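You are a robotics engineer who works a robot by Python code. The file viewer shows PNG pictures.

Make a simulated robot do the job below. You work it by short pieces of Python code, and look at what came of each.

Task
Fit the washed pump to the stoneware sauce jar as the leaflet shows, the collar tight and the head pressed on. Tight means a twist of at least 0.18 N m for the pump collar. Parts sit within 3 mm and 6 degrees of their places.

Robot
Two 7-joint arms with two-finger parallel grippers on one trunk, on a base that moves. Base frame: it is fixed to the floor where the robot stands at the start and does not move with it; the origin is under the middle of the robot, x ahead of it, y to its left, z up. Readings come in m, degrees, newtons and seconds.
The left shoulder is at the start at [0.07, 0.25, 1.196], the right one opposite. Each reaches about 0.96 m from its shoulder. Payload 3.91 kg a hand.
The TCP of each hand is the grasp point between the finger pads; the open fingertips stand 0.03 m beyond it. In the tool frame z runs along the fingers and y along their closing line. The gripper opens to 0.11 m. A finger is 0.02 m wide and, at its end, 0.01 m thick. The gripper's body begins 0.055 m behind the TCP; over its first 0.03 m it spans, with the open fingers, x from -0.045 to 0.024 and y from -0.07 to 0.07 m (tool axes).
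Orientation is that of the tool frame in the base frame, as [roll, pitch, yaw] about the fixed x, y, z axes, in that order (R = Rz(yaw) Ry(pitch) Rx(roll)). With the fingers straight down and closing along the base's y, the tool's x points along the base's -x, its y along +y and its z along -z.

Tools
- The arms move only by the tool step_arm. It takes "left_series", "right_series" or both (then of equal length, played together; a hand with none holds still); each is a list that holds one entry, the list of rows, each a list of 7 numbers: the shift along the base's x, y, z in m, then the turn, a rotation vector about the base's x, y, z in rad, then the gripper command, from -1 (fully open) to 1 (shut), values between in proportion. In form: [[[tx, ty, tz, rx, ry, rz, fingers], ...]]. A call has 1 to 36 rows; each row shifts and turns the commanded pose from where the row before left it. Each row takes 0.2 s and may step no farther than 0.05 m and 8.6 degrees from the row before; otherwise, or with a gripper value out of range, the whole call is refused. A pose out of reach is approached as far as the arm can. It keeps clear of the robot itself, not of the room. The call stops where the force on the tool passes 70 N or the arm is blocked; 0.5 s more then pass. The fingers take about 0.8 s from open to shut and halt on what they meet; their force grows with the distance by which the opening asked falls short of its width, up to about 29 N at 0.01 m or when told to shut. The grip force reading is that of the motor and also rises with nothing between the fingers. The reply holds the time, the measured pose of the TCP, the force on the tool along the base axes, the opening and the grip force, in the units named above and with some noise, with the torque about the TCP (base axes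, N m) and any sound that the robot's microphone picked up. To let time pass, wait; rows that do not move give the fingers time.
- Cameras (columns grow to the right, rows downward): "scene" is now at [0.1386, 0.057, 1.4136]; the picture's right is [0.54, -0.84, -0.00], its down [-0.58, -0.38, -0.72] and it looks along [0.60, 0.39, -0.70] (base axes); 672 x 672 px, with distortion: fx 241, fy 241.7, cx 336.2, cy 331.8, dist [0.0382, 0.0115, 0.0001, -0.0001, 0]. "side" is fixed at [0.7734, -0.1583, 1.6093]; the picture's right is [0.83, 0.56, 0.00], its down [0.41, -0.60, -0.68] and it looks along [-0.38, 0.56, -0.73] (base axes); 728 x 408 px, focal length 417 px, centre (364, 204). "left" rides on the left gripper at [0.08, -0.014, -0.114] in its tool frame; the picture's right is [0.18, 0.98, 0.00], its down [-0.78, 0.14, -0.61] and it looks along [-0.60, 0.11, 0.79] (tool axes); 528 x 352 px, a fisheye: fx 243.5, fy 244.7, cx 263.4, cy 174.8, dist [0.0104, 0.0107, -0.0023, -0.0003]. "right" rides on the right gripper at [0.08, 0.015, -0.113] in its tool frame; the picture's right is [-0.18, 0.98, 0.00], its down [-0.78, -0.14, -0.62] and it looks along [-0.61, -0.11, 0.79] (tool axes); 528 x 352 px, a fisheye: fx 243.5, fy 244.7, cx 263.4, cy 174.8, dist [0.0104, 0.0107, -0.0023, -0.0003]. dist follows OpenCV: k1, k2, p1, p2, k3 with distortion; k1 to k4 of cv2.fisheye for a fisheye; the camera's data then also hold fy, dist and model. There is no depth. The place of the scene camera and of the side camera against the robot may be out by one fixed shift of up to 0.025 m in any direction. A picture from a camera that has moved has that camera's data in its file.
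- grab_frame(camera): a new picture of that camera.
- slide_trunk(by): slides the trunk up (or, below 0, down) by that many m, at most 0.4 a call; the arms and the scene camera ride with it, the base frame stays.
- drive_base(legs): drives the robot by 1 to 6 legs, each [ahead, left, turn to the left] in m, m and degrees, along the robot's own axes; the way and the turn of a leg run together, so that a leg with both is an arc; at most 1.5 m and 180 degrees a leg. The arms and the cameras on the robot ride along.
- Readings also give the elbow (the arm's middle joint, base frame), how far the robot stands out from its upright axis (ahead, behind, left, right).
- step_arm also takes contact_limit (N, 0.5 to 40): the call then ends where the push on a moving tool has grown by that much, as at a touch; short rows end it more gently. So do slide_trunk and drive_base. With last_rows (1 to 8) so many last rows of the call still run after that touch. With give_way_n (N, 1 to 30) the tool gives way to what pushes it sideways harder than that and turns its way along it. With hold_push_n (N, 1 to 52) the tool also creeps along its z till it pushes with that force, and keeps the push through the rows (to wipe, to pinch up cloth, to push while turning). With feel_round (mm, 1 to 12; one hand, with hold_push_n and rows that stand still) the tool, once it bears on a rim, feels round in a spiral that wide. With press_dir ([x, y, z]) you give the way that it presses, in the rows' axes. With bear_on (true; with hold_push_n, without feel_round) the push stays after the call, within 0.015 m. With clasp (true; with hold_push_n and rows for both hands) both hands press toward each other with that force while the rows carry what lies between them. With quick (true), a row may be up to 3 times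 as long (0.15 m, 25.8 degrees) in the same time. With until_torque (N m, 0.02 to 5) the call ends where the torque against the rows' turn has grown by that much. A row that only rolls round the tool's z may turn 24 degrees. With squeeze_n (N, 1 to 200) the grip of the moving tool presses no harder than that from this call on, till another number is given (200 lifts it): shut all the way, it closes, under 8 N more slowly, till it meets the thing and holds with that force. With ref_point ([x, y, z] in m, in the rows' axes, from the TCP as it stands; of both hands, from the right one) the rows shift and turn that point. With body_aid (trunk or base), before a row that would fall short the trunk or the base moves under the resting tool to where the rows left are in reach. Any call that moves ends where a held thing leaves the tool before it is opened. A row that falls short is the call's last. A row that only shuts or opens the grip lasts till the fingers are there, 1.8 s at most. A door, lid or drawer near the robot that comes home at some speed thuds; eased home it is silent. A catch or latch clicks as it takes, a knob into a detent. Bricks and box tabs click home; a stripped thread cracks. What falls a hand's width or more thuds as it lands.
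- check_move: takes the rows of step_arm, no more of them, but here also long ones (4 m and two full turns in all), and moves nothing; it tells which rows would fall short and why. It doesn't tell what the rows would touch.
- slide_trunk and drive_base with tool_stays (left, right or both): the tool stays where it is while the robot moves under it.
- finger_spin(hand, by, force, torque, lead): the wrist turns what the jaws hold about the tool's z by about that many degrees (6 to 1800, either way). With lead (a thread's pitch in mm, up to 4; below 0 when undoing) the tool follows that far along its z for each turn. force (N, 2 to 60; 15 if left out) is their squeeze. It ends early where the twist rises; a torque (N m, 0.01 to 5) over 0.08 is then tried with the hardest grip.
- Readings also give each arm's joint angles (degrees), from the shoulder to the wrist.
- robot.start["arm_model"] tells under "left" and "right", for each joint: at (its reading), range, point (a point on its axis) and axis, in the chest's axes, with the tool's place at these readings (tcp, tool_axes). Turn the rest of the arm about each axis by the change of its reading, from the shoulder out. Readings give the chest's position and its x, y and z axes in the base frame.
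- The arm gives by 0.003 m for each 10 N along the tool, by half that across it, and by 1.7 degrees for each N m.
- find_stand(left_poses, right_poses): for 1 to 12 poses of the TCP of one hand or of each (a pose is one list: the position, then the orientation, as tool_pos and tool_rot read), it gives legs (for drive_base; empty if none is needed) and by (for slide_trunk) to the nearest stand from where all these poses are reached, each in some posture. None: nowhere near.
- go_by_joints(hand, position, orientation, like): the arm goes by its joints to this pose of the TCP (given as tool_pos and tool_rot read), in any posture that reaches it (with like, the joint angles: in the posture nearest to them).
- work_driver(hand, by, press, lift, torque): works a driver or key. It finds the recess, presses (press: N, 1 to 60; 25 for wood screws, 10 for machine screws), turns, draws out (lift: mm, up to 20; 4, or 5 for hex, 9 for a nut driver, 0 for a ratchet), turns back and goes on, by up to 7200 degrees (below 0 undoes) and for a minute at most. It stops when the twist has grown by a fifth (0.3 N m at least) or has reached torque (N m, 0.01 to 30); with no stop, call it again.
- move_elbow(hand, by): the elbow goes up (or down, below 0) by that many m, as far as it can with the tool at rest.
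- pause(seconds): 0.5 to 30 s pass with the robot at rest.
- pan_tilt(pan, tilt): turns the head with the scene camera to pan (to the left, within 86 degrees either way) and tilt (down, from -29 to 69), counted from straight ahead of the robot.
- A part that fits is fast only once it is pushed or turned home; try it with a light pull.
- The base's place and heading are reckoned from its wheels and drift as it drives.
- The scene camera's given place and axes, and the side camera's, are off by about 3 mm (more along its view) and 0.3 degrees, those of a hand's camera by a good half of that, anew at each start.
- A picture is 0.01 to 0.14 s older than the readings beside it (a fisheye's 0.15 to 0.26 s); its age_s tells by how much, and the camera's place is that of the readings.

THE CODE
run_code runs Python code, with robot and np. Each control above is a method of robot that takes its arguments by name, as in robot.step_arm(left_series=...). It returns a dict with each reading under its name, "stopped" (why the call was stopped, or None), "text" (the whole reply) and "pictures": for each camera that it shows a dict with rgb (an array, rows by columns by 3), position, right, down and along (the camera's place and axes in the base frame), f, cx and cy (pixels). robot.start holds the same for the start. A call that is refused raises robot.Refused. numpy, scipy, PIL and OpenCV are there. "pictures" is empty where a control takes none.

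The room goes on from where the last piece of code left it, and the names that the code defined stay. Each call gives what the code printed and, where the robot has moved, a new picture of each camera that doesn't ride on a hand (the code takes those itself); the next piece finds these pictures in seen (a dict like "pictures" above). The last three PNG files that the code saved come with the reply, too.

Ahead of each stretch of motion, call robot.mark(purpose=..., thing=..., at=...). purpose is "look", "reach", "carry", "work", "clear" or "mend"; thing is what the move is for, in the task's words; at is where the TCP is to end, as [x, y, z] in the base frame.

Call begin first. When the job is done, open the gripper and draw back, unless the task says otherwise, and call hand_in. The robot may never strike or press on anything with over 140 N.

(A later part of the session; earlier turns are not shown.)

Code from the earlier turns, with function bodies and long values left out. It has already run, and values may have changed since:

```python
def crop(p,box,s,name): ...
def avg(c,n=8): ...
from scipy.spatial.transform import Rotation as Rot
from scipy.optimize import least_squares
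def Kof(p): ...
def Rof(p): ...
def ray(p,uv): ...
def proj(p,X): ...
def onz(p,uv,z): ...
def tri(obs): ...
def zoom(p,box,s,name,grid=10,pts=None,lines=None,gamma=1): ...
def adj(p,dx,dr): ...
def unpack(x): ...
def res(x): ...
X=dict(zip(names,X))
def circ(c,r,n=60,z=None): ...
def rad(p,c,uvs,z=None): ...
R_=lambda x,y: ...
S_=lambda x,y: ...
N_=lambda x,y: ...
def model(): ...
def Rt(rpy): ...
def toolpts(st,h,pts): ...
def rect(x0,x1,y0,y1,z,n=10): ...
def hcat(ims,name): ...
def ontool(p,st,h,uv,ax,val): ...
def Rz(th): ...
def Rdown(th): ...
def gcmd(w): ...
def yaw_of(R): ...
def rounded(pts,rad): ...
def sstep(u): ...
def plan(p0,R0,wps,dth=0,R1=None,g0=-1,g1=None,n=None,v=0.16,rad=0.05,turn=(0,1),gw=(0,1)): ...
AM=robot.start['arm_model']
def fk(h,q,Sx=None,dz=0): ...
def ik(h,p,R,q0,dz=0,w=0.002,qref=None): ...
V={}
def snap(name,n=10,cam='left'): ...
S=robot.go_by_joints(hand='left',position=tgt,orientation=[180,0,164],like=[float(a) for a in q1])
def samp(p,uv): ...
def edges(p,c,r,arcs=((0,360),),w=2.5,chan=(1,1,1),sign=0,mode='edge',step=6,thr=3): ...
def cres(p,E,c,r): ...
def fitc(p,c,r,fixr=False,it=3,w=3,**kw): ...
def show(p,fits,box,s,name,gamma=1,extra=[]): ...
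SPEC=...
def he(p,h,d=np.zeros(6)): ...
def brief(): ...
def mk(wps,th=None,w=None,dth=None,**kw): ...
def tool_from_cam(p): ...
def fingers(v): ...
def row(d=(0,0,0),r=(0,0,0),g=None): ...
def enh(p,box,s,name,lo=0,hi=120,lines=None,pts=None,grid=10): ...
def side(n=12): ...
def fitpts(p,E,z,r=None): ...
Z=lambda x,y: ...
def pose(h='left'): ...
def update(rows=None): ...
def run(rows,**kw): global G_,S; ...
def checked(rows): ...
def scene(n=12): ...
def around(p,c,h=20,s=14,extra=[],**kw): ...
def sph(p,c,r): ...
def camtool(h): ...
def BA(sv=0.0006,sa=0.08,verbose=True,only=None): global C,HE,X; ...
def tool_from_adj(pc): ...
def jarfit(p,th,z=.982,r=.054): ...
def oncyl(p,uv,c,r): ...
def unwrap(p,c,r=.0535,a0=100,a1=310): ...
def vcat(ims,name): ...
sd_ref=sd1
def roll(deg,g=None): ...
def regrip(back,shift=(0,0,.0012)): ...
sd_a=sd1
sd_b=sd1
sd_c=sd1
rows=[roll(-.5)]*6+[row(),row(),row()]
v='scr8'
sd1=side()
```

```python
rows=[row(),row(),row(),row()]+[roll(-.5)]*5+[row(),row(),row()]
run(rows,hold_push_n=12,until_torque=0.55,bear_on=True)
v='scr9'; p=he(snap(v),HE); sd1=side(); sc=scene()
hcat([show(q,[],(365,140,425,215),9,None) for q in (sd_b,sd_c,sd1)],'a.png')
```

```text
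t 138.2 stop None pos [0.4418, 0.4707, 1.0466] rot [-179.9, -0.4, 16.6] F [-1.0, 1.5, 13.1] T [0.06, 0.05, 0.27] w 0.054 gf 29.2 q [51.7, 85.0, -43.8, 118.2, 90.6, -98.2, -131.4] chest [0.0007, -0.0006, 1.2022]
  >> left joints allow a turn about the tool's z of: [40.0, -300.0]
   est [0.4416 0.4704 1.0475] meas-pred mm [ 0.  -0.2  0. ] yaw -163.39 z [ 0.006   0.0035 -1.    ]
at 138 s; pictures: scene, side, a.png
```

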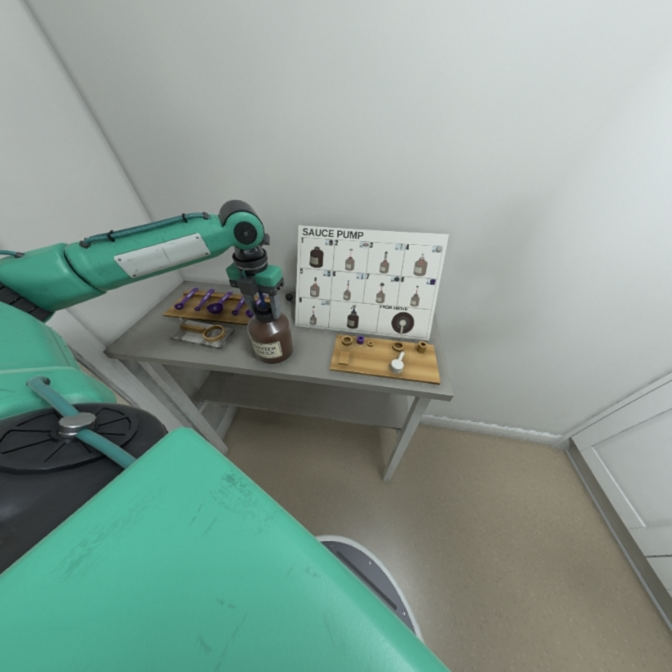

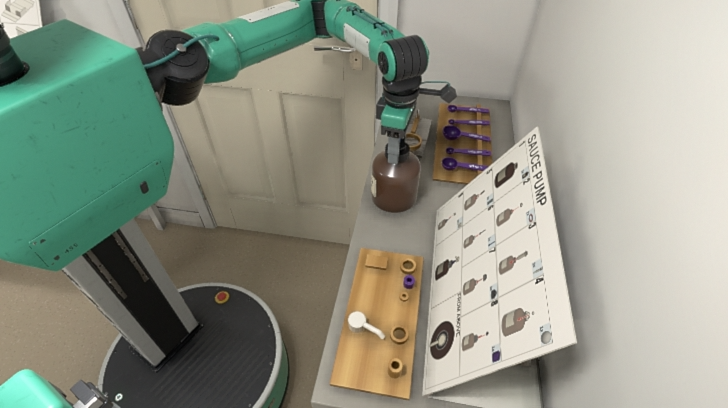

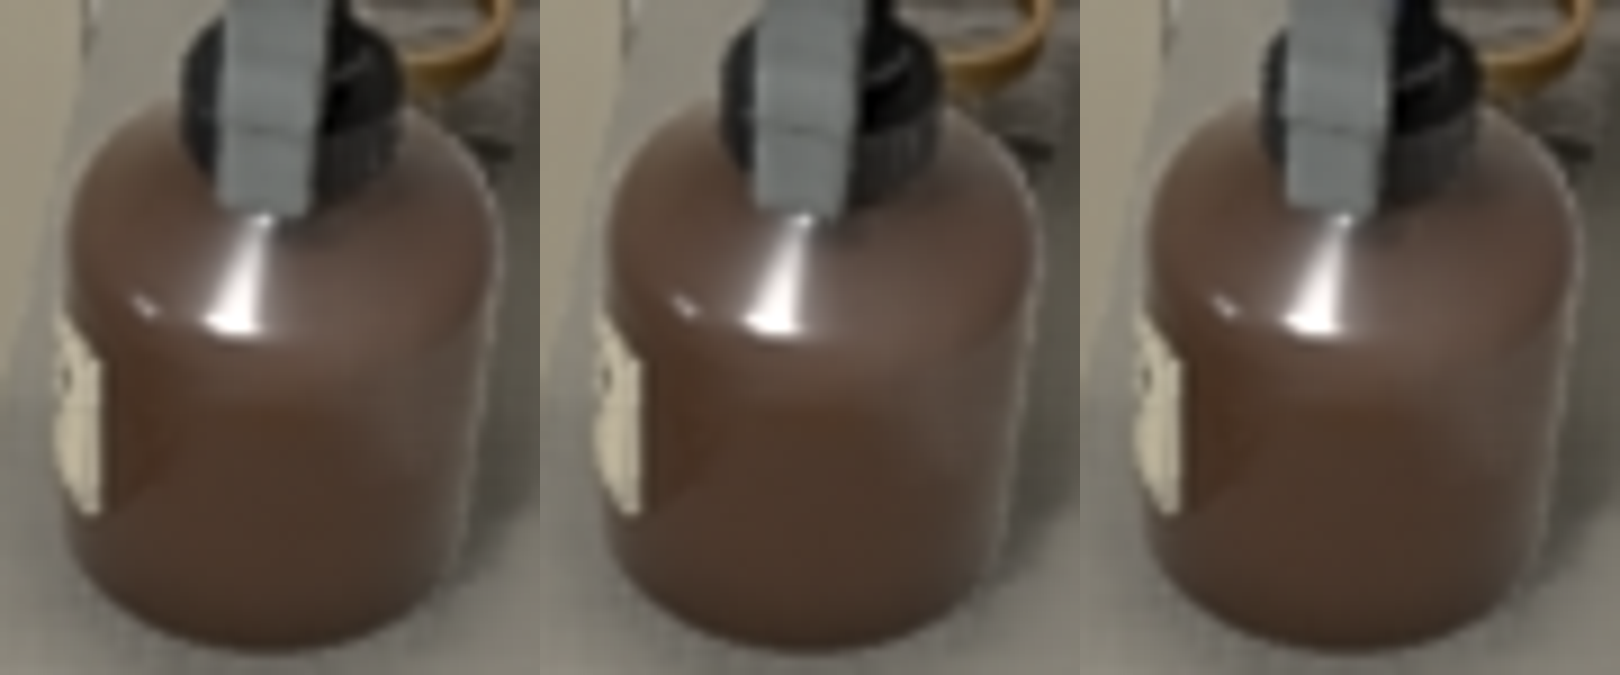

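```python
robot.mark(purpose='clear',thing='pump collar',at=[0.442,0.470,1.14])
g=gcmd(.066)
run([row((0,0,.001),g=g),row((0,0,.002),g=g)]); update()
v='collar_rel'; p=he(snap(v),HE)
p0,_=pose(); b=X['purple']; tg=np.array([b[0],b[1]+.0005,0.934])
rows,PP=mk([[p0[0],p0[1],1.152],[0.50,0.395,1.135],[tg[0]-.002,tg[1],1.01],tg],th=-48,w=0.036,n=29,rad=[.028,.05,.045],turn=(.08,.85),gw=(.45,.75)); print(p0); checked(rows)
robot.mark(purpose='reach',thing='purple stroke sleeve',at=[float(b[0]),float(b[1]),0.924])
run(rows)
v='purple_lo'; p=he(snap(v),HE)
f=fitc(p,X['purple'],w=5,**SPEC['purple']); t,R=tool_from_adj(p); print(f['c'],f['r'],f['rms'],(f['c']-t)*1e3)
sd1=side(); sc=scene()
hcat([show(p,[f],(200,80,330,190),7,None),show(sc,[],(240,280,300,365),10,None)],'a.png')
```

```text
t 139.2 stop None pos [0.4419, 0.4702, 1.0452] rot [-179.9, -0.3, 15.7] F [0.0, -0.1, 0.2] T [0.01, 0.0, -0.01] w 0.0659 gf 0.0 q [51.4, 85.1, -43.9, 118.4, 90.5, -97.9, -132.2] chest [0.0042, 0.0006, 1.203]
  >> left joints allow a turn about the tool's z of: [40.0, -300.0]
   est [0.4415 0.4705 1.0451] meas-pred mm [-0.   0.1 -5.4] yaw -164.27 z [ 0.0044  0.0033 -1.    ]
[0.4415 0.4705 1.0451]
t 145.8 stop stopped in row 27 (left hand): the arm was blocked (forearm on something outside); the commanded pose is now the measured one pos [0.6026, 0.2727, 0.9709] rot [179.0, 1.1, 132.1] F [0.2, 0.0, 0.6] T [0.0, 0.01, -0.01] w 0.0359 gf 0.1 q [75.1, 49.4, -75.6, 100.2, 80.0, -93.4, 1.3] chest [0.0041, 0.0008, 1.2018]
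  >> left joints allow a turn about the tool's z of: [170.0, -170.0]
  >> the left forearm leant on something, up to 75 N
  >> hardest press of base, trunk or arm so far: 73 N
  >> stops so far: 1
  >> stopped in row 27 (left hand): the arm was blocked (forearm on something outside); the commanded pose is now the measured one
   est [0.6022 0.2725 0.9711] meas-pred mm [ 4.3  0.4 37.1] yaw -47.89 z [ 0.025  -0.0036 -0.9997]
[0.5978 0.2711 0.909 ] 0.00557687352479028 0.16100302149226478 [ -3.8874  -1.4368 -62.367 ]
at 146 s; hardest press of base, trunk or arm so far: 73 N; pictures: scene, side, a.png
```

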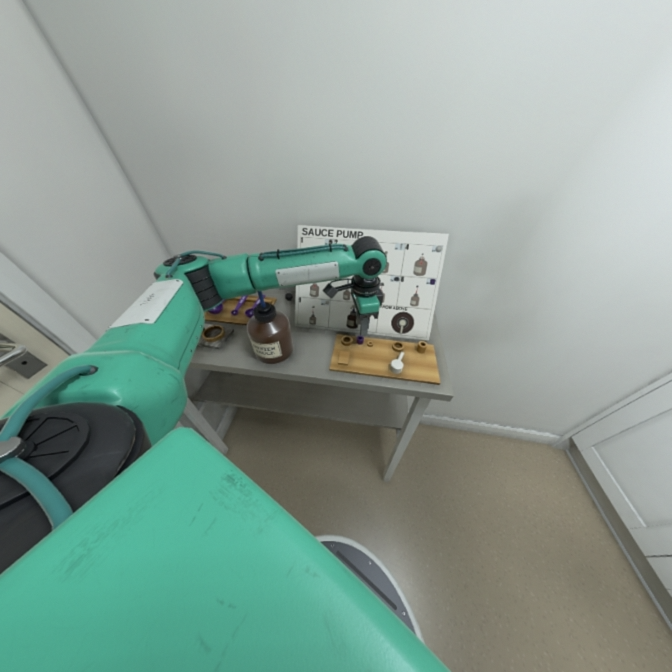

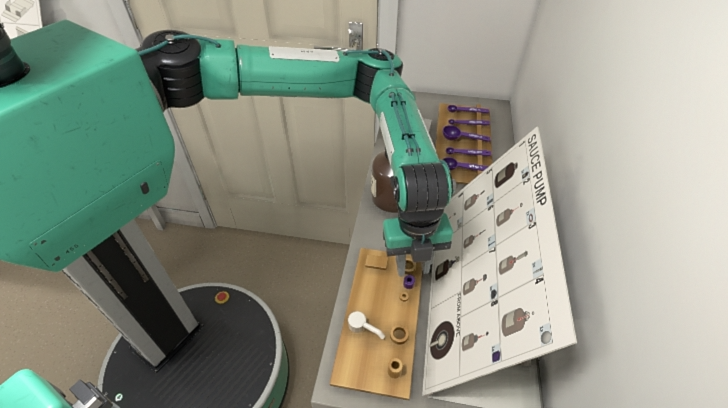

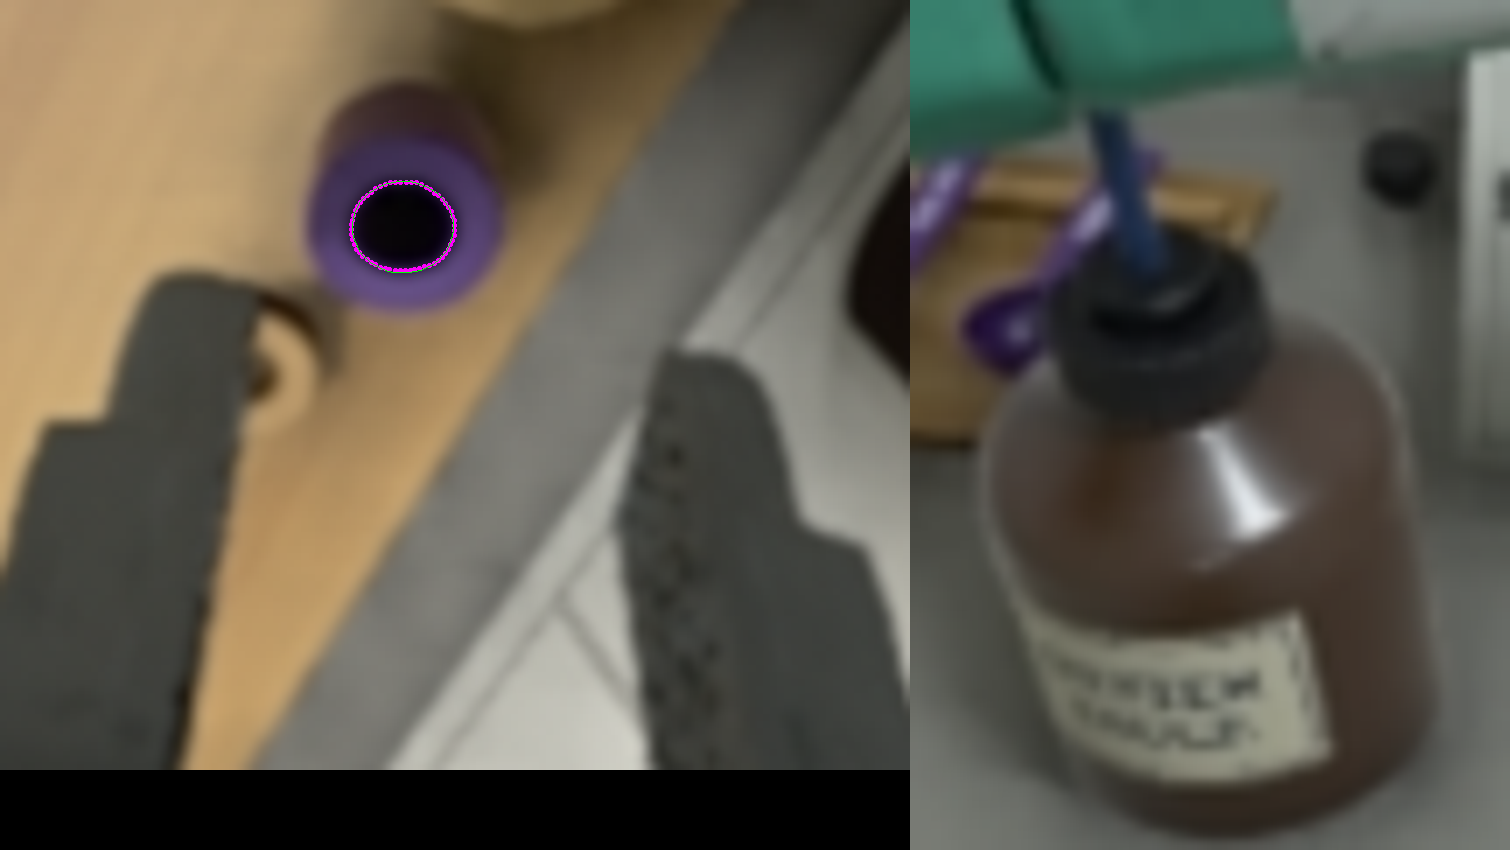

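```python
print(S['text'])
def clear(q,pt,dz=0):
    pts,_=fk('left',q,dz=dz); a,b=pts[4],pts[5]; u=(b-a)/np.linalg.norm(b-a); a=a-u*.11
    s=np.clip((pt-a)@u,0,np.linalg.norm(b-a)); return np.linalg.norm(a+s*u-pt),s,np.linalg.norm(pts[3]-pt)
stem=np.array([0.443,0.470,1.093]); qn=np.array(S['left_joint angles'])
print('now',clear(qn,stem),fk('left',qn)[0][[3,5,7]])
def ik_elb(p,R,q0,ez,dz=0):
    rg=np.array(AM['left']['range'])
    def f(q):
        pts,Rq=fk('left',q,dz=dz); return np.r_[pts[-1]-p,.2*Rot.from_matrix(Rq@R.T).as_rotvec(),.3*(pts[3][2]-ez)]
    s=least_squares(f,q0,bounds=(rg[:,0],rg[:,1])); return s.x,np.linalg.norm(s.fun)
for nm,pt,th in [('here',np.array(S['left_tool_pos']),-48),('sleeve',np.r_[X['purple'][:2],.924],-48),('head',np.r_[X['head'][:2],.924],20)]:
    for dz in (0,.1):
        for ez in (1.10,1.15,1.2,1.25,1.3):
            q,e=ik_elb(pt,Rdown(th),qn,ez,dz); print(nm,dz,ez,q.round(),round(e,4),np.round(clear(q,stem,dz),3))
```

```text
t: 145.8
left_tool_pos: [0.6026, 0.2727, 0.9709]
left_tool_rot: [179.0, 1.1, 132.1]
left_force: [0.2, 0.0, 0.6]
left_torque: [0.0, 0.01, -0.01]
left_gripper_width: 0.0359
left_grip_force: 0.1
left_joint angles: [75.1, 49.4, -75.6, 100.2, 80.0, -93.4, 1.3]
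left_elbow: [0.3362, 0.5431, 1.1345]
right_tool_pos: [0.546, -0.2413, 1.225]
right_tool_rot: [179.9, 0.0, 180.0]
right_force: [0.2, -0.4, -0.1]
right_torque: [0.0, -0.01, 0.0]
right_gripper_width: 0.11
right_grip_force: 0.1
right_joint angles: [113.6, 47.2, -88.8, 101.6, -70.3, 104.5, -122.9]
right_elbow: [0.3313, -0.5322, 1.3174]
left joints allow a turn about the tool's z of: [170.0, -170.0]
the left forearm leant on something, up to 75 N
trunk travel left (down, up): [-0.637, 0.303]
robot x, y, heading: [-0.0037, 0.0025, -0.0]
stands out: [0.658, 0.29, 0.621, 0.603]
chest position: [0.0041, 0.0008, 1.2018]
chest axes: [[1.0, -0.0001, -0.0036], [0.0001, 1.0, 0.0001], [0.0036, -0.0001, 1.0]]
head pan, tilt: [32.9, 43.8]
hardest press of base, trunk or arm so far: 73 N
stops so far: 1
stopped in row 27 (left hand): the arm was blocked (forearm on something outside); the commanded pose is now the measured one
now (np.float64(0.052412997441553096), np.float64(0.10957045695248124), np.float64(0.13404382608607177)) [[0.3374 0.5398 1.137 ]
 [0.5934 0.2731 1.163 ]
 [0.5984 0.2727 0.973 ]]
here 0 1.1 [  67.   47.  -65.   98.   76. -100.   -1.] 0.0 [0.028 0.1   0.118]
here 0 1.15 [ 78.  49. -80.  98.  83. -92.   1.] 0.0 [0.06  0.106 0.133]
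here 0 1.2 [ 90.  49. -96.  98.  89. -84.   1.] 0.0 [0.094 0.116 0.159]
here 0 1.25 [ 101.   47. -111.   98.   96.  -76.    1.] 0.0 [0.129 0.132 0.191]
here 0 1.3 [ 111.   43. -126.   98.  103.  -67.   -1.] 0.0 [0.161 0.154 0.228]
here 0.1 1.1 [  48.   40.  -49.   95.   59. -101.   -8.] 0.0 [0.051 0.104 0.133]
here 0.1 1.15 [ 57.  45. -64.  95.  68. -93.  -4.] 0.0 [0.063 0.106 0.14 ]
here 0.1 1.2 [ 68.  47. -80.  95.  75. -85.  -1.] 0.0 [0.093 0.116 0.161]
here 0.1 1.25 [ 80.  47. -97.  95.  82. -77.   1.] 0.0 [0.126 0.131 0.192]
here 0.1 1.3 [  91.   45. -113.   95.   89.  -68.    1.] 0.0 [0.158 0.152 0.227]
sleeve 0 1.1 [ 67.  48. -72.  98.  75. -93.  -0.] 0.0 [0.021 0.11  0.125]
sleeve 0 1.15 [ 79.  49. -88.  98.  82. -85.   1.] 0.0 [0.045 0.113 0.134]
sleeve 0 1.2 [  90.   48. -104.   98.   88.  -77.    2.] 0.0 [0.079 0.122 0.155]
sleeve 0 1.25 [ 101.   45. -119.   98.   95.  -68.    2.] 0.0 [0.113 0.136 0.185]
sleeve 0 1.3 [ 111.   40. -133.   98.  103.  -59.    0.] 0.0 [0.148 0.157 0.221]
sleeve 0.1 1.1 [ 47.  41. -56.  93.  60. -94.  -7.] 0.0 [0.049 0.114 0.14 ]
sleeve 0.1 1.15 [ 58.  45. -72.  93.  68. -86.  -3.] 0.0 [0.051 0.114 0.141]
sleeve 0.1 1.2 [ 69.  46. -88.  93.  75. -77.  -0.] 0.0 [0.078 0.121 0.157]
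sleeve 0.1 1.25 [  81.   46. -105.   93.   82.  -69.    2.] 0.0 [0.111 0.135 0.185]
sleeve 0.1 1.3 [  91.   42. -121.   93.   90.  -60.    2.] 0.0 [0.145 0.155 0.22 ]
head 0 1.1 [ 71.  36. -79. 103.  75. -93.  85.] 0.0 [0.031 0.015 0.056]
head 0 1.15 [ 81.  37. -91. 103.  81. -85.  86.] 0.0 [0.056 0.018 0.073]
head 0 1.2 [  90.   36. -104.  103.   87.  -77.   87.] 0.0 [0.101 0.028 0.113]
head 0 1.25 [  99.   33. -116.  103.   93.  -68.   87.] 0.0 [0.149 0.047 0.161]
head 0 1.3 [ 108.   29. -127.  103.  100.  -59.   86.] 0.0 [0.197 0.074 0.213]
head 0.1 1.1 [ 53.  32. -68.  98.  60. -94.  78.] 0.0 [0.071 0.021 0.094]
head 0.1 1.15 [ 63.  35. -81.  98.  67. -86.  82.] 0.0 [0.067 0.02  0.09 ]
head 0.1 1.2 [ 73.  35. -95.  98.  74. -77.  85.] 0.0 [0.1   0.028 0.118]
head 0.1 1.25 [  82.   33. -108.   98.   80.  -69.   87.] 0.0 [0.145 0.045 0.161]
head 0.1 1.3 [  91.   30. -121.   98.   87.  -60.   88.] 0.0 [0.192 0.071 0.211]
at 146 s; hardest press of base, trunk or arm so far: 73 N; pictures: none, as the robot has not moved
```

```python
robot.mark(purpose='mend',thing='lift the forearm clear of the piston stem',at=[float(a) for a in S['left_tool_pos']])
S=robot.move_elbow(hand='left',by=0.15); brief(); update(); print(S['left_elbow'],clear(np.array(S['left_joint angles']),stem))
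v='purple_hi'; p=he(snap(v),HE)
f=fitc(p,X['purple'],w=5,**SPEC['purple']); t,R=tool_from_adj(p); print(f['c'],f['r'],f['rms'],(f['c']-t)*1e3)
sd1=side(); sc=scene()
J2=np.array([0.4432,0.4702,1.0935])
M_=[circ(J2,.0047),circ(J2,.0175,z=1.043)]
hcat([show(sc,[],(240,280,300,365),11,None,extra=M_),show(sd1,[],(365,110,425,215),9,None,extra=M_)],'a.png')
```

```text
t 147.3 stop None pos [0.6026, 0.2729, 0.9708] rot [179.0, 1.1, 132.1] F [-0.4, 0.4, -0.7] T [-0.02, -0.02, 0.04] w 0.0359 gf 0.0 q [109.6, 45.4, -123.1, 100.3, 99.6, -68.1, 1.4] chest [0.0045, 0.0007, 1.202]
  >> hardest press of base, trunk or arm so far: 73 N
  >> stops so far: 1
[0.3475, 0.5231, 1.2893] (np.float64(0.1546696334072855), np.float64(0.15479163365095647), np.float64(0.22464622903431014))
[0.5974 0.2727 0.909 ] 0.005484689215277183 0.1125534100282097 [ -4.3546  -0.2004 -62.2377]
at 147 s; hardest press of base, trunk or arm so far: 73 N; pictures: scene, side, a.png
```

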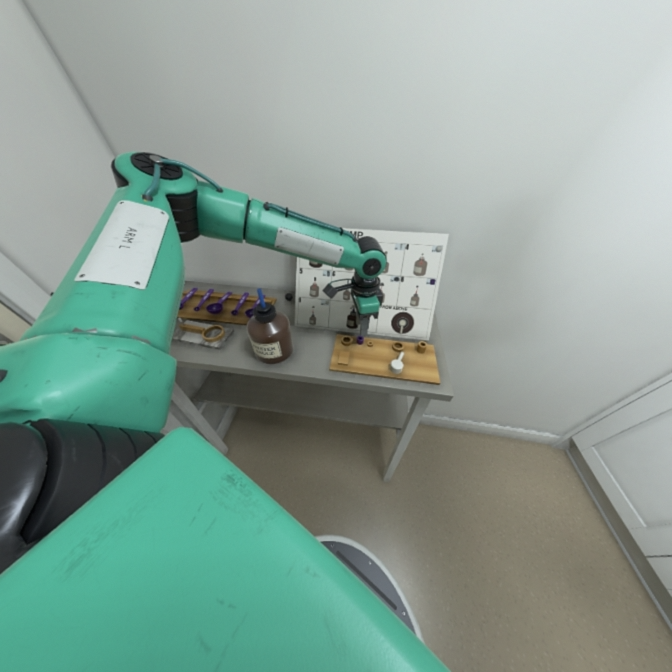

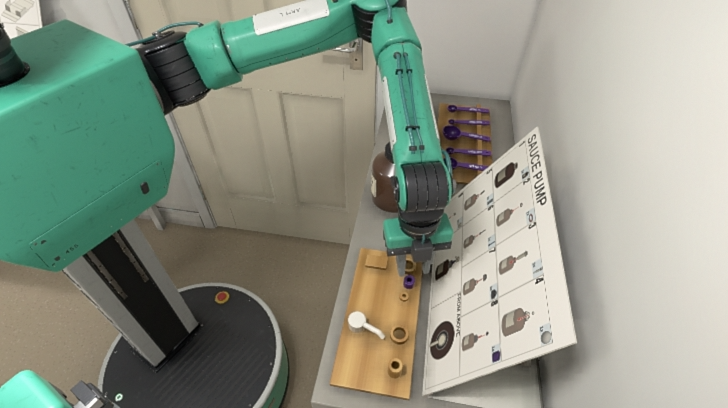

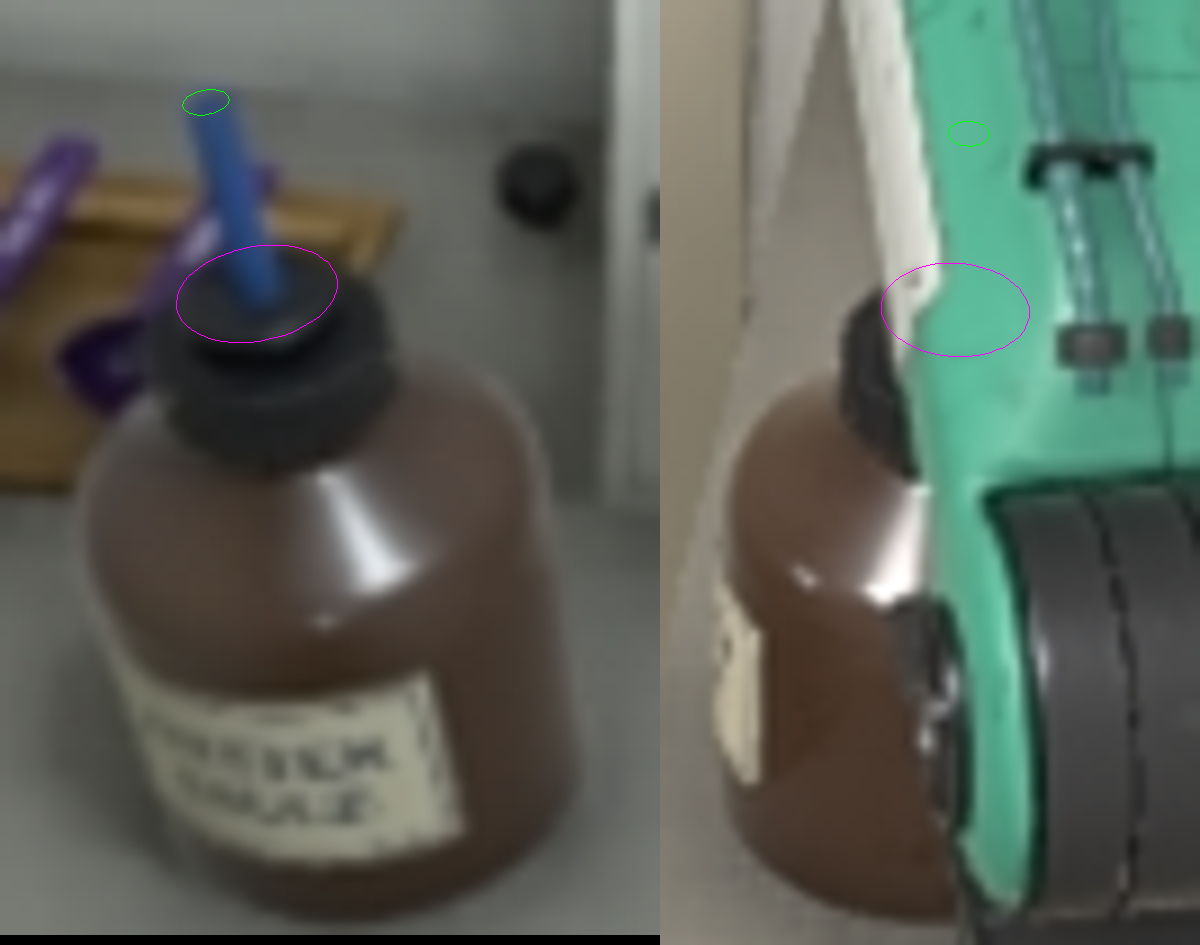

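```python
p0,_=pose(); tg=p0+[-.0043,-.0004,-.046]
rows,PP=mk([tg+[0,0,.025],tg],th=-48,n=6,rad=.015,turn=(0,.7)); checked(rows)
robot.mark(purpose='reach',thing='purple stroke sleeve',at=[float(a) for a in tg])
run(rows); print(S['left_elbow'],clear(np.array(S['left_joint angles']),stem))
v='purple_lo'; p=he(snap(v),HE)
f=fitc(p,X['purple'],w=5,**SPEC['purple']); t,R=tool_from_adj(p); d=f['c']-t; print(f['c'],f['r'],f['rms'],d*1e3)
show(p,[f],(200,80,330,190),7,'a.png')
```

```text
t 148.8 stop None pos [0.5967, 0.2712, 0.9235] rot [179.9, 0.2, 132.1] F [-0.4, -0.1, -0.1] T [-0.01, 0.03, 0.01] w 0.0359 gf 0.0 q [104.7, 44.6, -123.7, 99.4, 96.9, -65.4, 2.4] chest [0.006, 0.0003, 1.2028]
  >> left joints allow a turn about the tool's z of: [170.0, -170.0]
  >> hardest press of base, trunk or arm so far: 73 N
  >> stops so far: 1
   est [0.5973 0.2722 0.9239] meas-pred mm [-1.  -0.4 -1.9] yaw -47.92 z [ 0.0014 -0.0004 -1.    ]
[0.3615, 0.5178, 1.2675] (np.float64(0.12596778318522728), np.float64(0.14429576602621294), np.float64(0.1986330416461545))
[0.5971 0.2741 0.909 ] 0.005314565644367176 0.23529482636094826 [ -0.0605   1.2074 -13.6978]
at 149 s; hardest press of base, trunk or arm so far: 73 N; pictures: scene, side, a.png
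```

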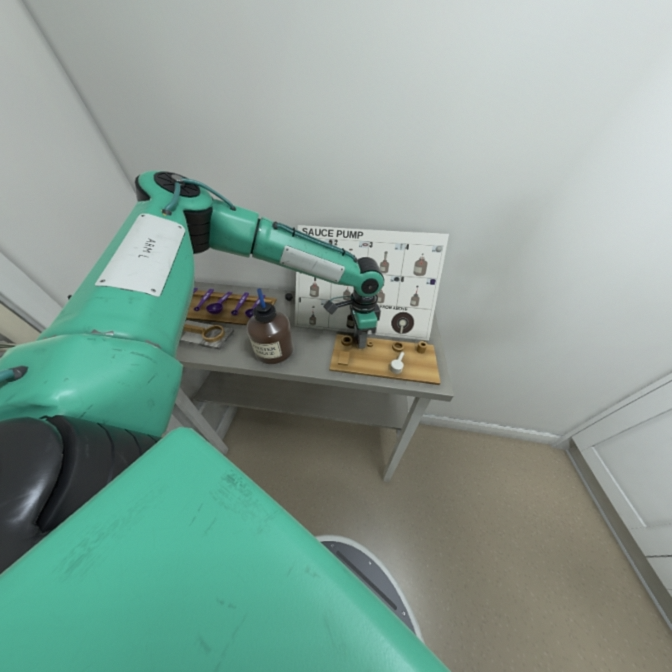

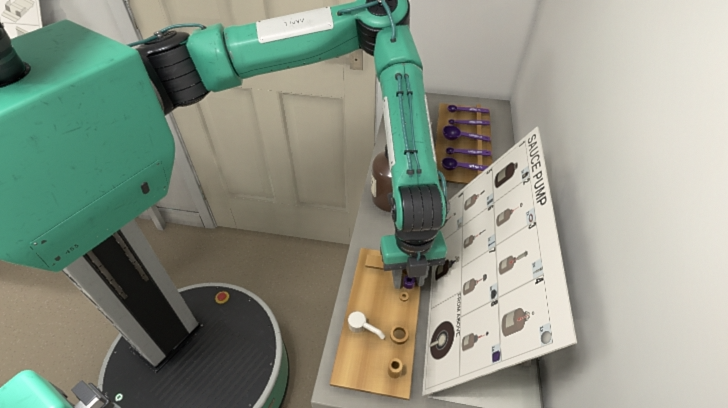

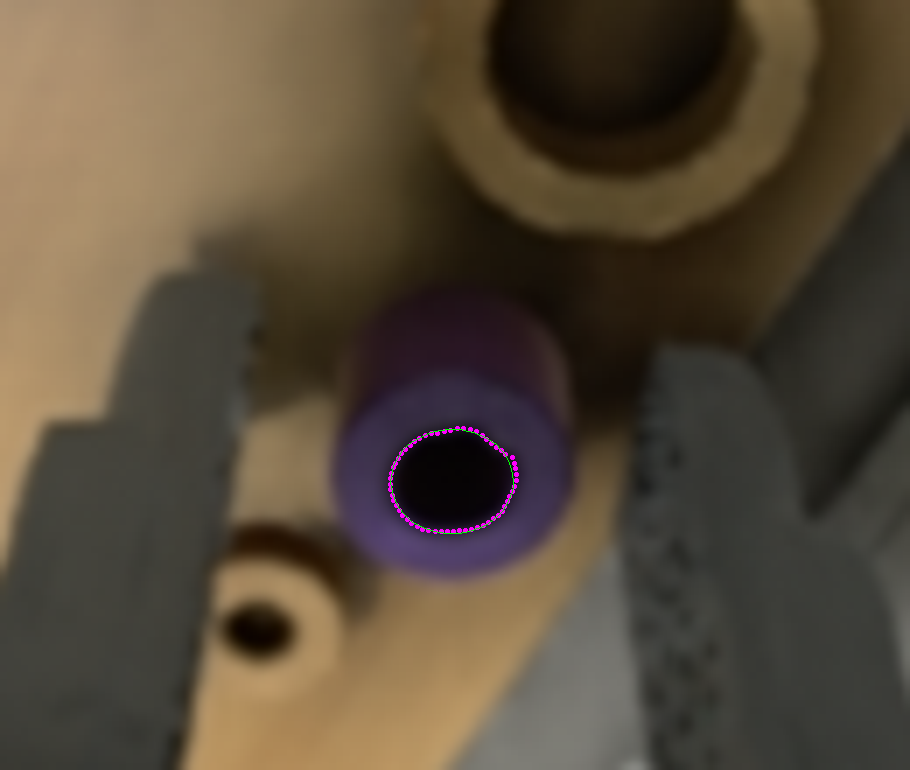

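```python
run([row((.0002,.001,.0004),g=gcmd(.030)),row(g=1)],squeeze_n=12)
v='purple_held'; p=he(snap(v),HE)
f=fitc(p,X['purple'],w=5,**SPEC['purple']); t,R=tool_from_adj(p); print(f['c'],f['r'],f['uv'],R.T@(f['c']-t)*1e3); uv_sleeve=f['uv']
ims=[show(p,[f],(222,105,302,175),8,None,gamma=.7)]
for vv in ['scr8','collar_rel']:
    q=he(V[vv],HE); tt,_=tool_from_adj(q)
    fb=fitc(q,[.443,.4705,1.0425],r=.017,w=4,mode='ridge',arcs=((-40,75),),thr=1,fixr=True); print(vv,fb['c'],tt,jarfit(q,-163)['c'])
    ims.append(show(q,[fb],(212,85,312,200),6,None,gamma=.7))
hcat(ims,'a.png')
```

```text
t 150.7 stop None pos [0.5988, 0.2738, 0.9239] rot [-180.0, 0.1, 132.1] F [-0.6, -0.4, 1.8] T [-0.04, 0.0, 0.0] w 0.0211 gf 11.1 q [104.6, 44.6, -123.5, 99.0, 97.1, -65.5, 1.9] chest [0.0057, 0.0001, 1.2028]
  >> left joints allow a turn about the tool's z of: [170.0, -170.0]
  >> hardest press of base, trunk or arm so far: 73 N
  >> stops so far: 1
   est [0.5979 0.2735 0.9244] meas-pred mm [1.  0.7 0.1] yaw -47.92 z [ 0.001  -0.0013 -1.    ]
[0.5995 0.2725 0.909 ] 0.005375632091932502 [262.0542 150.1003] [-1.872  -0.0172 15.9919]
scr8 [0.4418 0.4704 1.0425] [0.4406 0.4703 1.0482] [0.4421 0.4706 0.982 ]
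collar_rel [0.442  0.4707 1.0425] [0.4412 0.4708 1.0451] [0.4427 0.4712 0.982 ]
at 151 s; hardest press of base, trunk or arm so far: 73 N; pictures: scene, side, a.png
```

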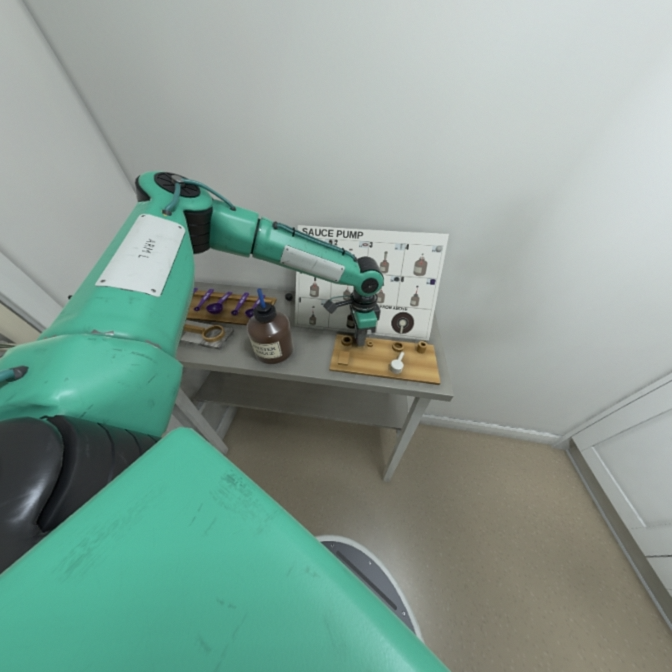

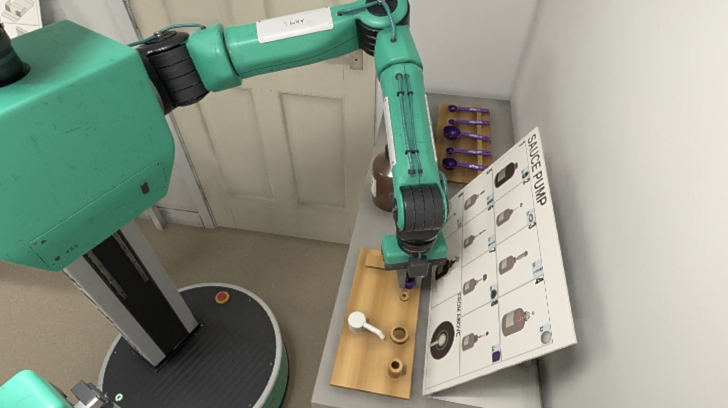

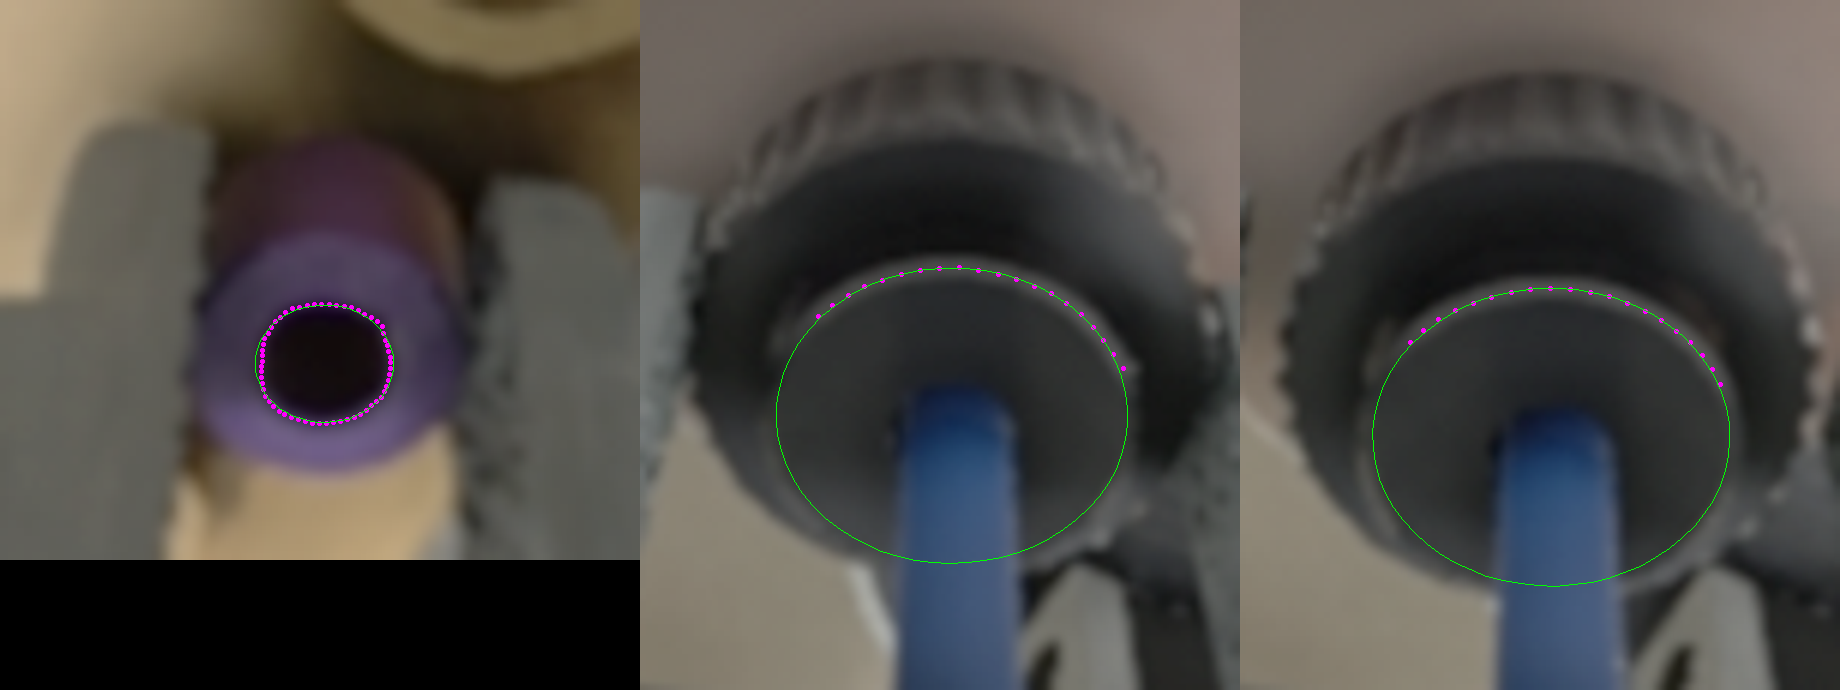

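```python
p0,_=pose(); JT=np.array([0.4410,0.4705])
rows,PP=mk([p0+[0,0,.11],[0.505,0.385,1.17],[*JT,1.17],[*JT,1.135]],th=-48,n=20,rad=[.06,.05,.024]); checked(rows)
robot.mark(purpose='carry',thing='purple stroke sleeve onto the stem',at=[*map(float,JT),1.078])
run(rows); print(S['left_elbow'])
v='purple_jar'; p=he(snap(v),HE); sd1=side(); t,R=tool_from_adj(p); sc=scene()
sl=onz(p,uv_sleeve,t[2]-.0152); print(t,sl)
M_=[circ(sl,.0054),circ(sl-[0,0,.0197],.011)]
hcat([show(p,[],(222,62,302,170),9,None,extra=M_,gamma=.7),show(sd1,[],(383,100,417,165),15,None),show(sc,[],(245,272,280,327),17,None)],'a.png')
```

```text
t 155.7 stop None pos [0.4397, 0.4717, 1.1342] rot [-180.0, 0.1, 132.1] F [0.3, -0.3, 0.3] T [0.0, 0.03, 0.03] w 0.0211 gf 10.8 q [134.2, 83.6, -117.3, 115.6, 101.4, -102.8, -15.8] chest [0.0041, -0.0003, 1.2027]
  >> left joints allow a turn about the tool's z of: [150.0, -180.0]
  >> hardest press of base, trunk or arm so far: 73 N
  >> stops so far: 1
   est [0.4403 0.4713 1.1346] meas-pred mm [-0.9  1.1 -0.5] yaw -47.94 z [ 0.0008 -0.0005 -1.    ]
[0.1219, 0.6436, 1.2381]
[0.4404 0.4714 1.1348] [0.4413 0.4703 1.1196]
at 156 s; hardest press of base, trunk or arm so far: 73 N; pictures: scene, side, a.png
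```

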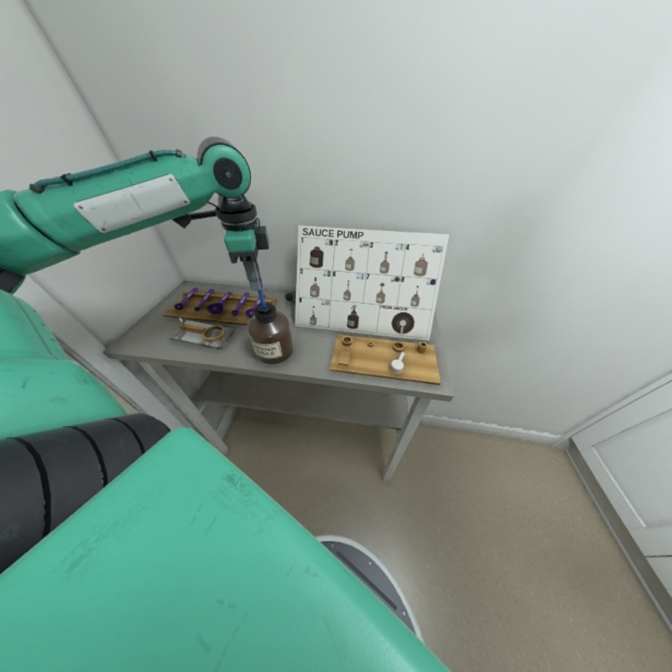

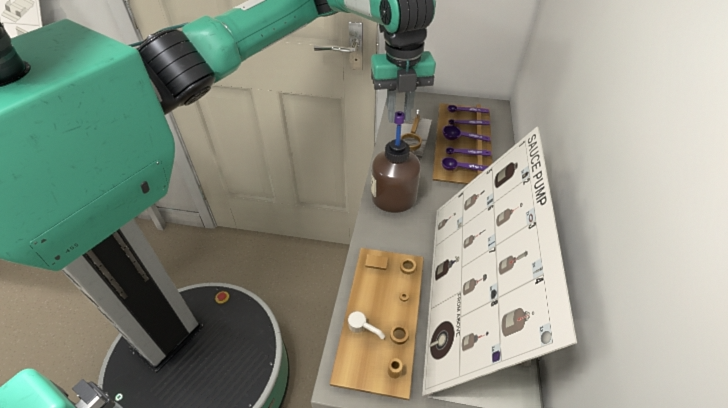

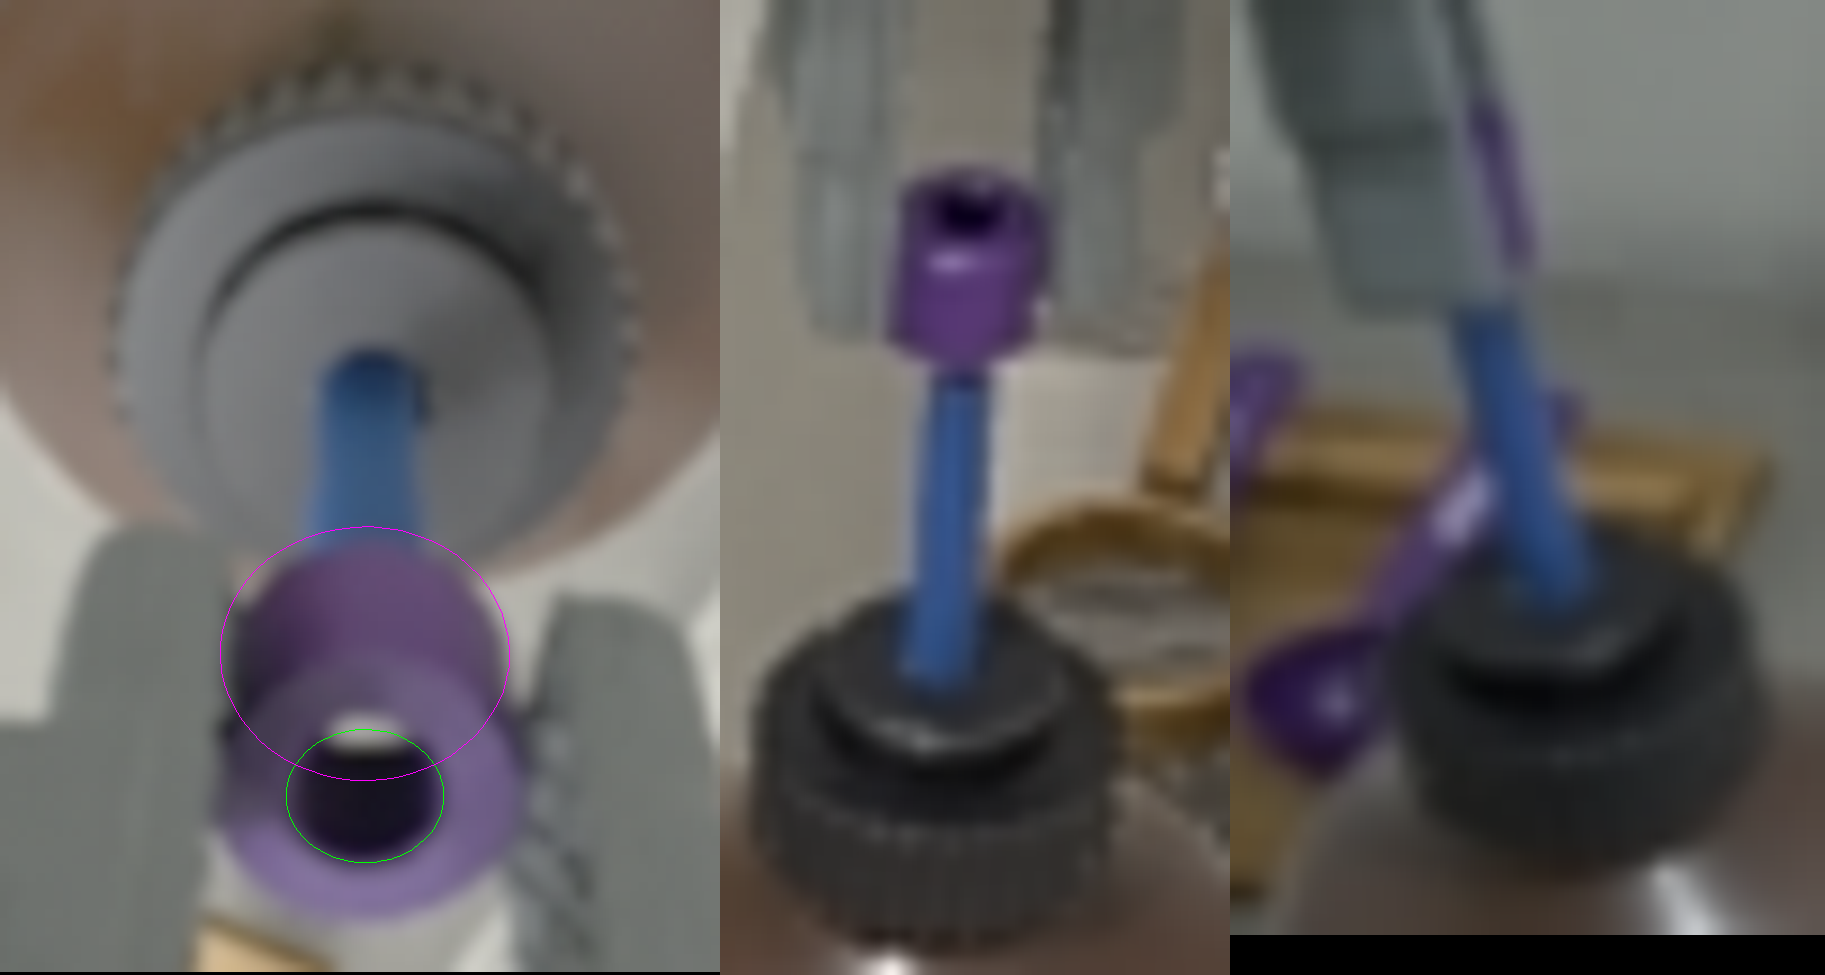

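```python
fb=fitc(p,[.4425,.4705,1.0425],r=.0173,w=3,sign=-1,arcs=((50,225),),thr=1); print('boss',fb['c'],fb['r'])
fs=fitc(p,fb['c'],r=.0047,fixr=True,w=2,sign=1,chan=(1,0,-1),arcs=((50,215),),thr=1); print('stem base',fs['c'],fs['rms'])
fk=fitc(p,np.r_[fb['c'][:2],1.032],r=.0258,w=2,sign=-1,arcs=((130,235),(20,50)),thr=1); print('skirt',fk['c'],fk['r'])
ft=fitc(p,sl,r=.0108,w=2.5,sign=-1,chan=(0,-1,1),arcs=((215,400),),thr=.5); print('sleeve top',ft['c'],ft['r'])
fj=jarfit(p,-48); print('jar',fj['c'])
def stem_u(p,vs,u0=250,u1=276):
    out=[]
    for vv in vs:
        a=p['img'][vv,u0:u1]; w=np.clip(a[:,2]-a[:,0]-12,0,None); out.append((u0+(w@np.arange(len(w)))/w.sum(),vv))
    return out
for uv in stem_u(p,[106,110,114,118,121]):
    zs=np.linspace(1.03,1.12,91); pr=proj(p,np.c_[np.full(91,sl[0]),np.full(91,sl[1]),zs]); k=np.abs(pr[:,1]-uv[1]).argmin(); print(np.round(uv,2),zs[k].round(3),(uv[0]-pr[k,0]).round(2))
show(p,[fb,fs,fk,ft],(222,62,302,170),10,'a.png',gamma=.7)
```

```text
boss [0.4428 0.4707 1.0425] 0.016816240846330117
stem base [0.4432 0.4693 1.0425] 0.26931446895254346
skirt [0.4431 0.4694 1.032 ] 0.025598965261871786
sleeve top [0.4416 0.4701 1.1196] 0.010264028949474318
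jar [0.443  0.4702 0.982 ]
[261.8 106. ] 1.048 -0.27
[261.87 110.  ] 1.057 -0.19
[261.83 114.  ] 1.066 -0.24
[261.48 118.  ] 1.073 -0.58
[261.18 121.  ] 1.079 -0.88
at 156 s; hardest press of base, trunk or arm so far: 73 N; pictures: a.png
```

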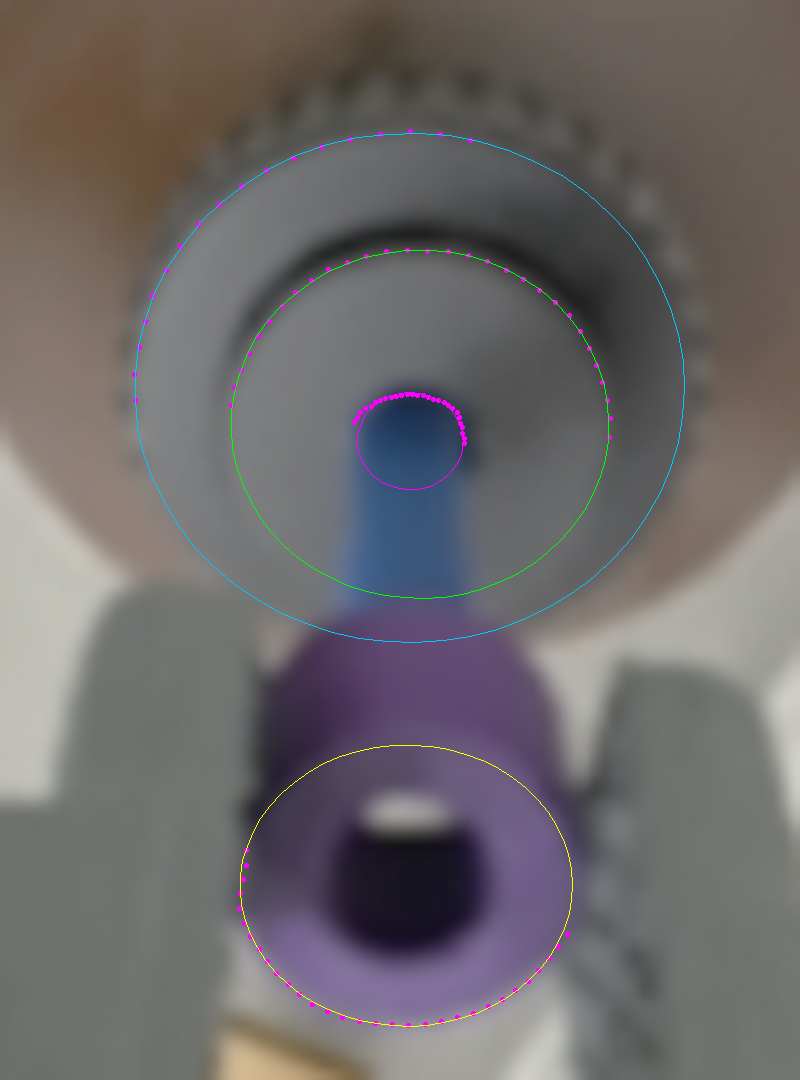

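```python
rows=[row((.001,-.0007,-.0015)),row((0,0,-.003)),row((0,0,-.002)),row((0,0,-.002)),row((0,0,-.002)),row((0,0,-.003))]+[row((0,0,-.005)) for _ in range(7)]+[row((0,0,-.003))]*2+[row((0,0,-.001))]*7
run(rows,contact_limit=3); print(S['left_elbow'])
v='purple_on'; p=he(snap(v),HE); sd1=side(); sc=scene()
hcat([show(p,[],(222,72,302,190),8,None,gamma=.7),show(sd1,[],(380,105,417,170),14,None),show(sc,[],(245,272,280,327),17,None)],'a.png')
```

```text
t 160.2 stop stopped in row 20 (left hand): the force on the tool changed by as much as was asked; the commanded pose now lies on the row's line, as far along as the tool got pos [0.4424, 0.47, 1.0783] rot [180.0, 0.0, 132.2] F [-1.2, 3.1, -0.7] T [0.07, 0.02, 0.02] w 0.0211 gf 11.3 q [128.0, 85.0, -119.2, 117.5, 96.6, -96.3, -15.8] chest [0.0024, 0.0019, 1.2025]
  >> left joints allow a turn about the tool's z of: [150.0, -180.0]
  >> hardest press of base, trunk or arm so far: 73 N
  >> stops so far: 1
  >> stopped in row 20 (left hand): the force on the tool changed by as much as was asked; the commanded pose now lies on the row's line, as far along as the tool got
   est [0.4419 0.4702 1.0782] meas-pred mm [ 1.1 -0.7  5.1] yaw -47.89 z [ 0.0001 -0.0004 -1.    ]
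[0.1199, 0.6482, 1.2269]
at 160 s; hardest press of base, trunk or arm so far: 73 N; pictures: scene, side, a.png
```

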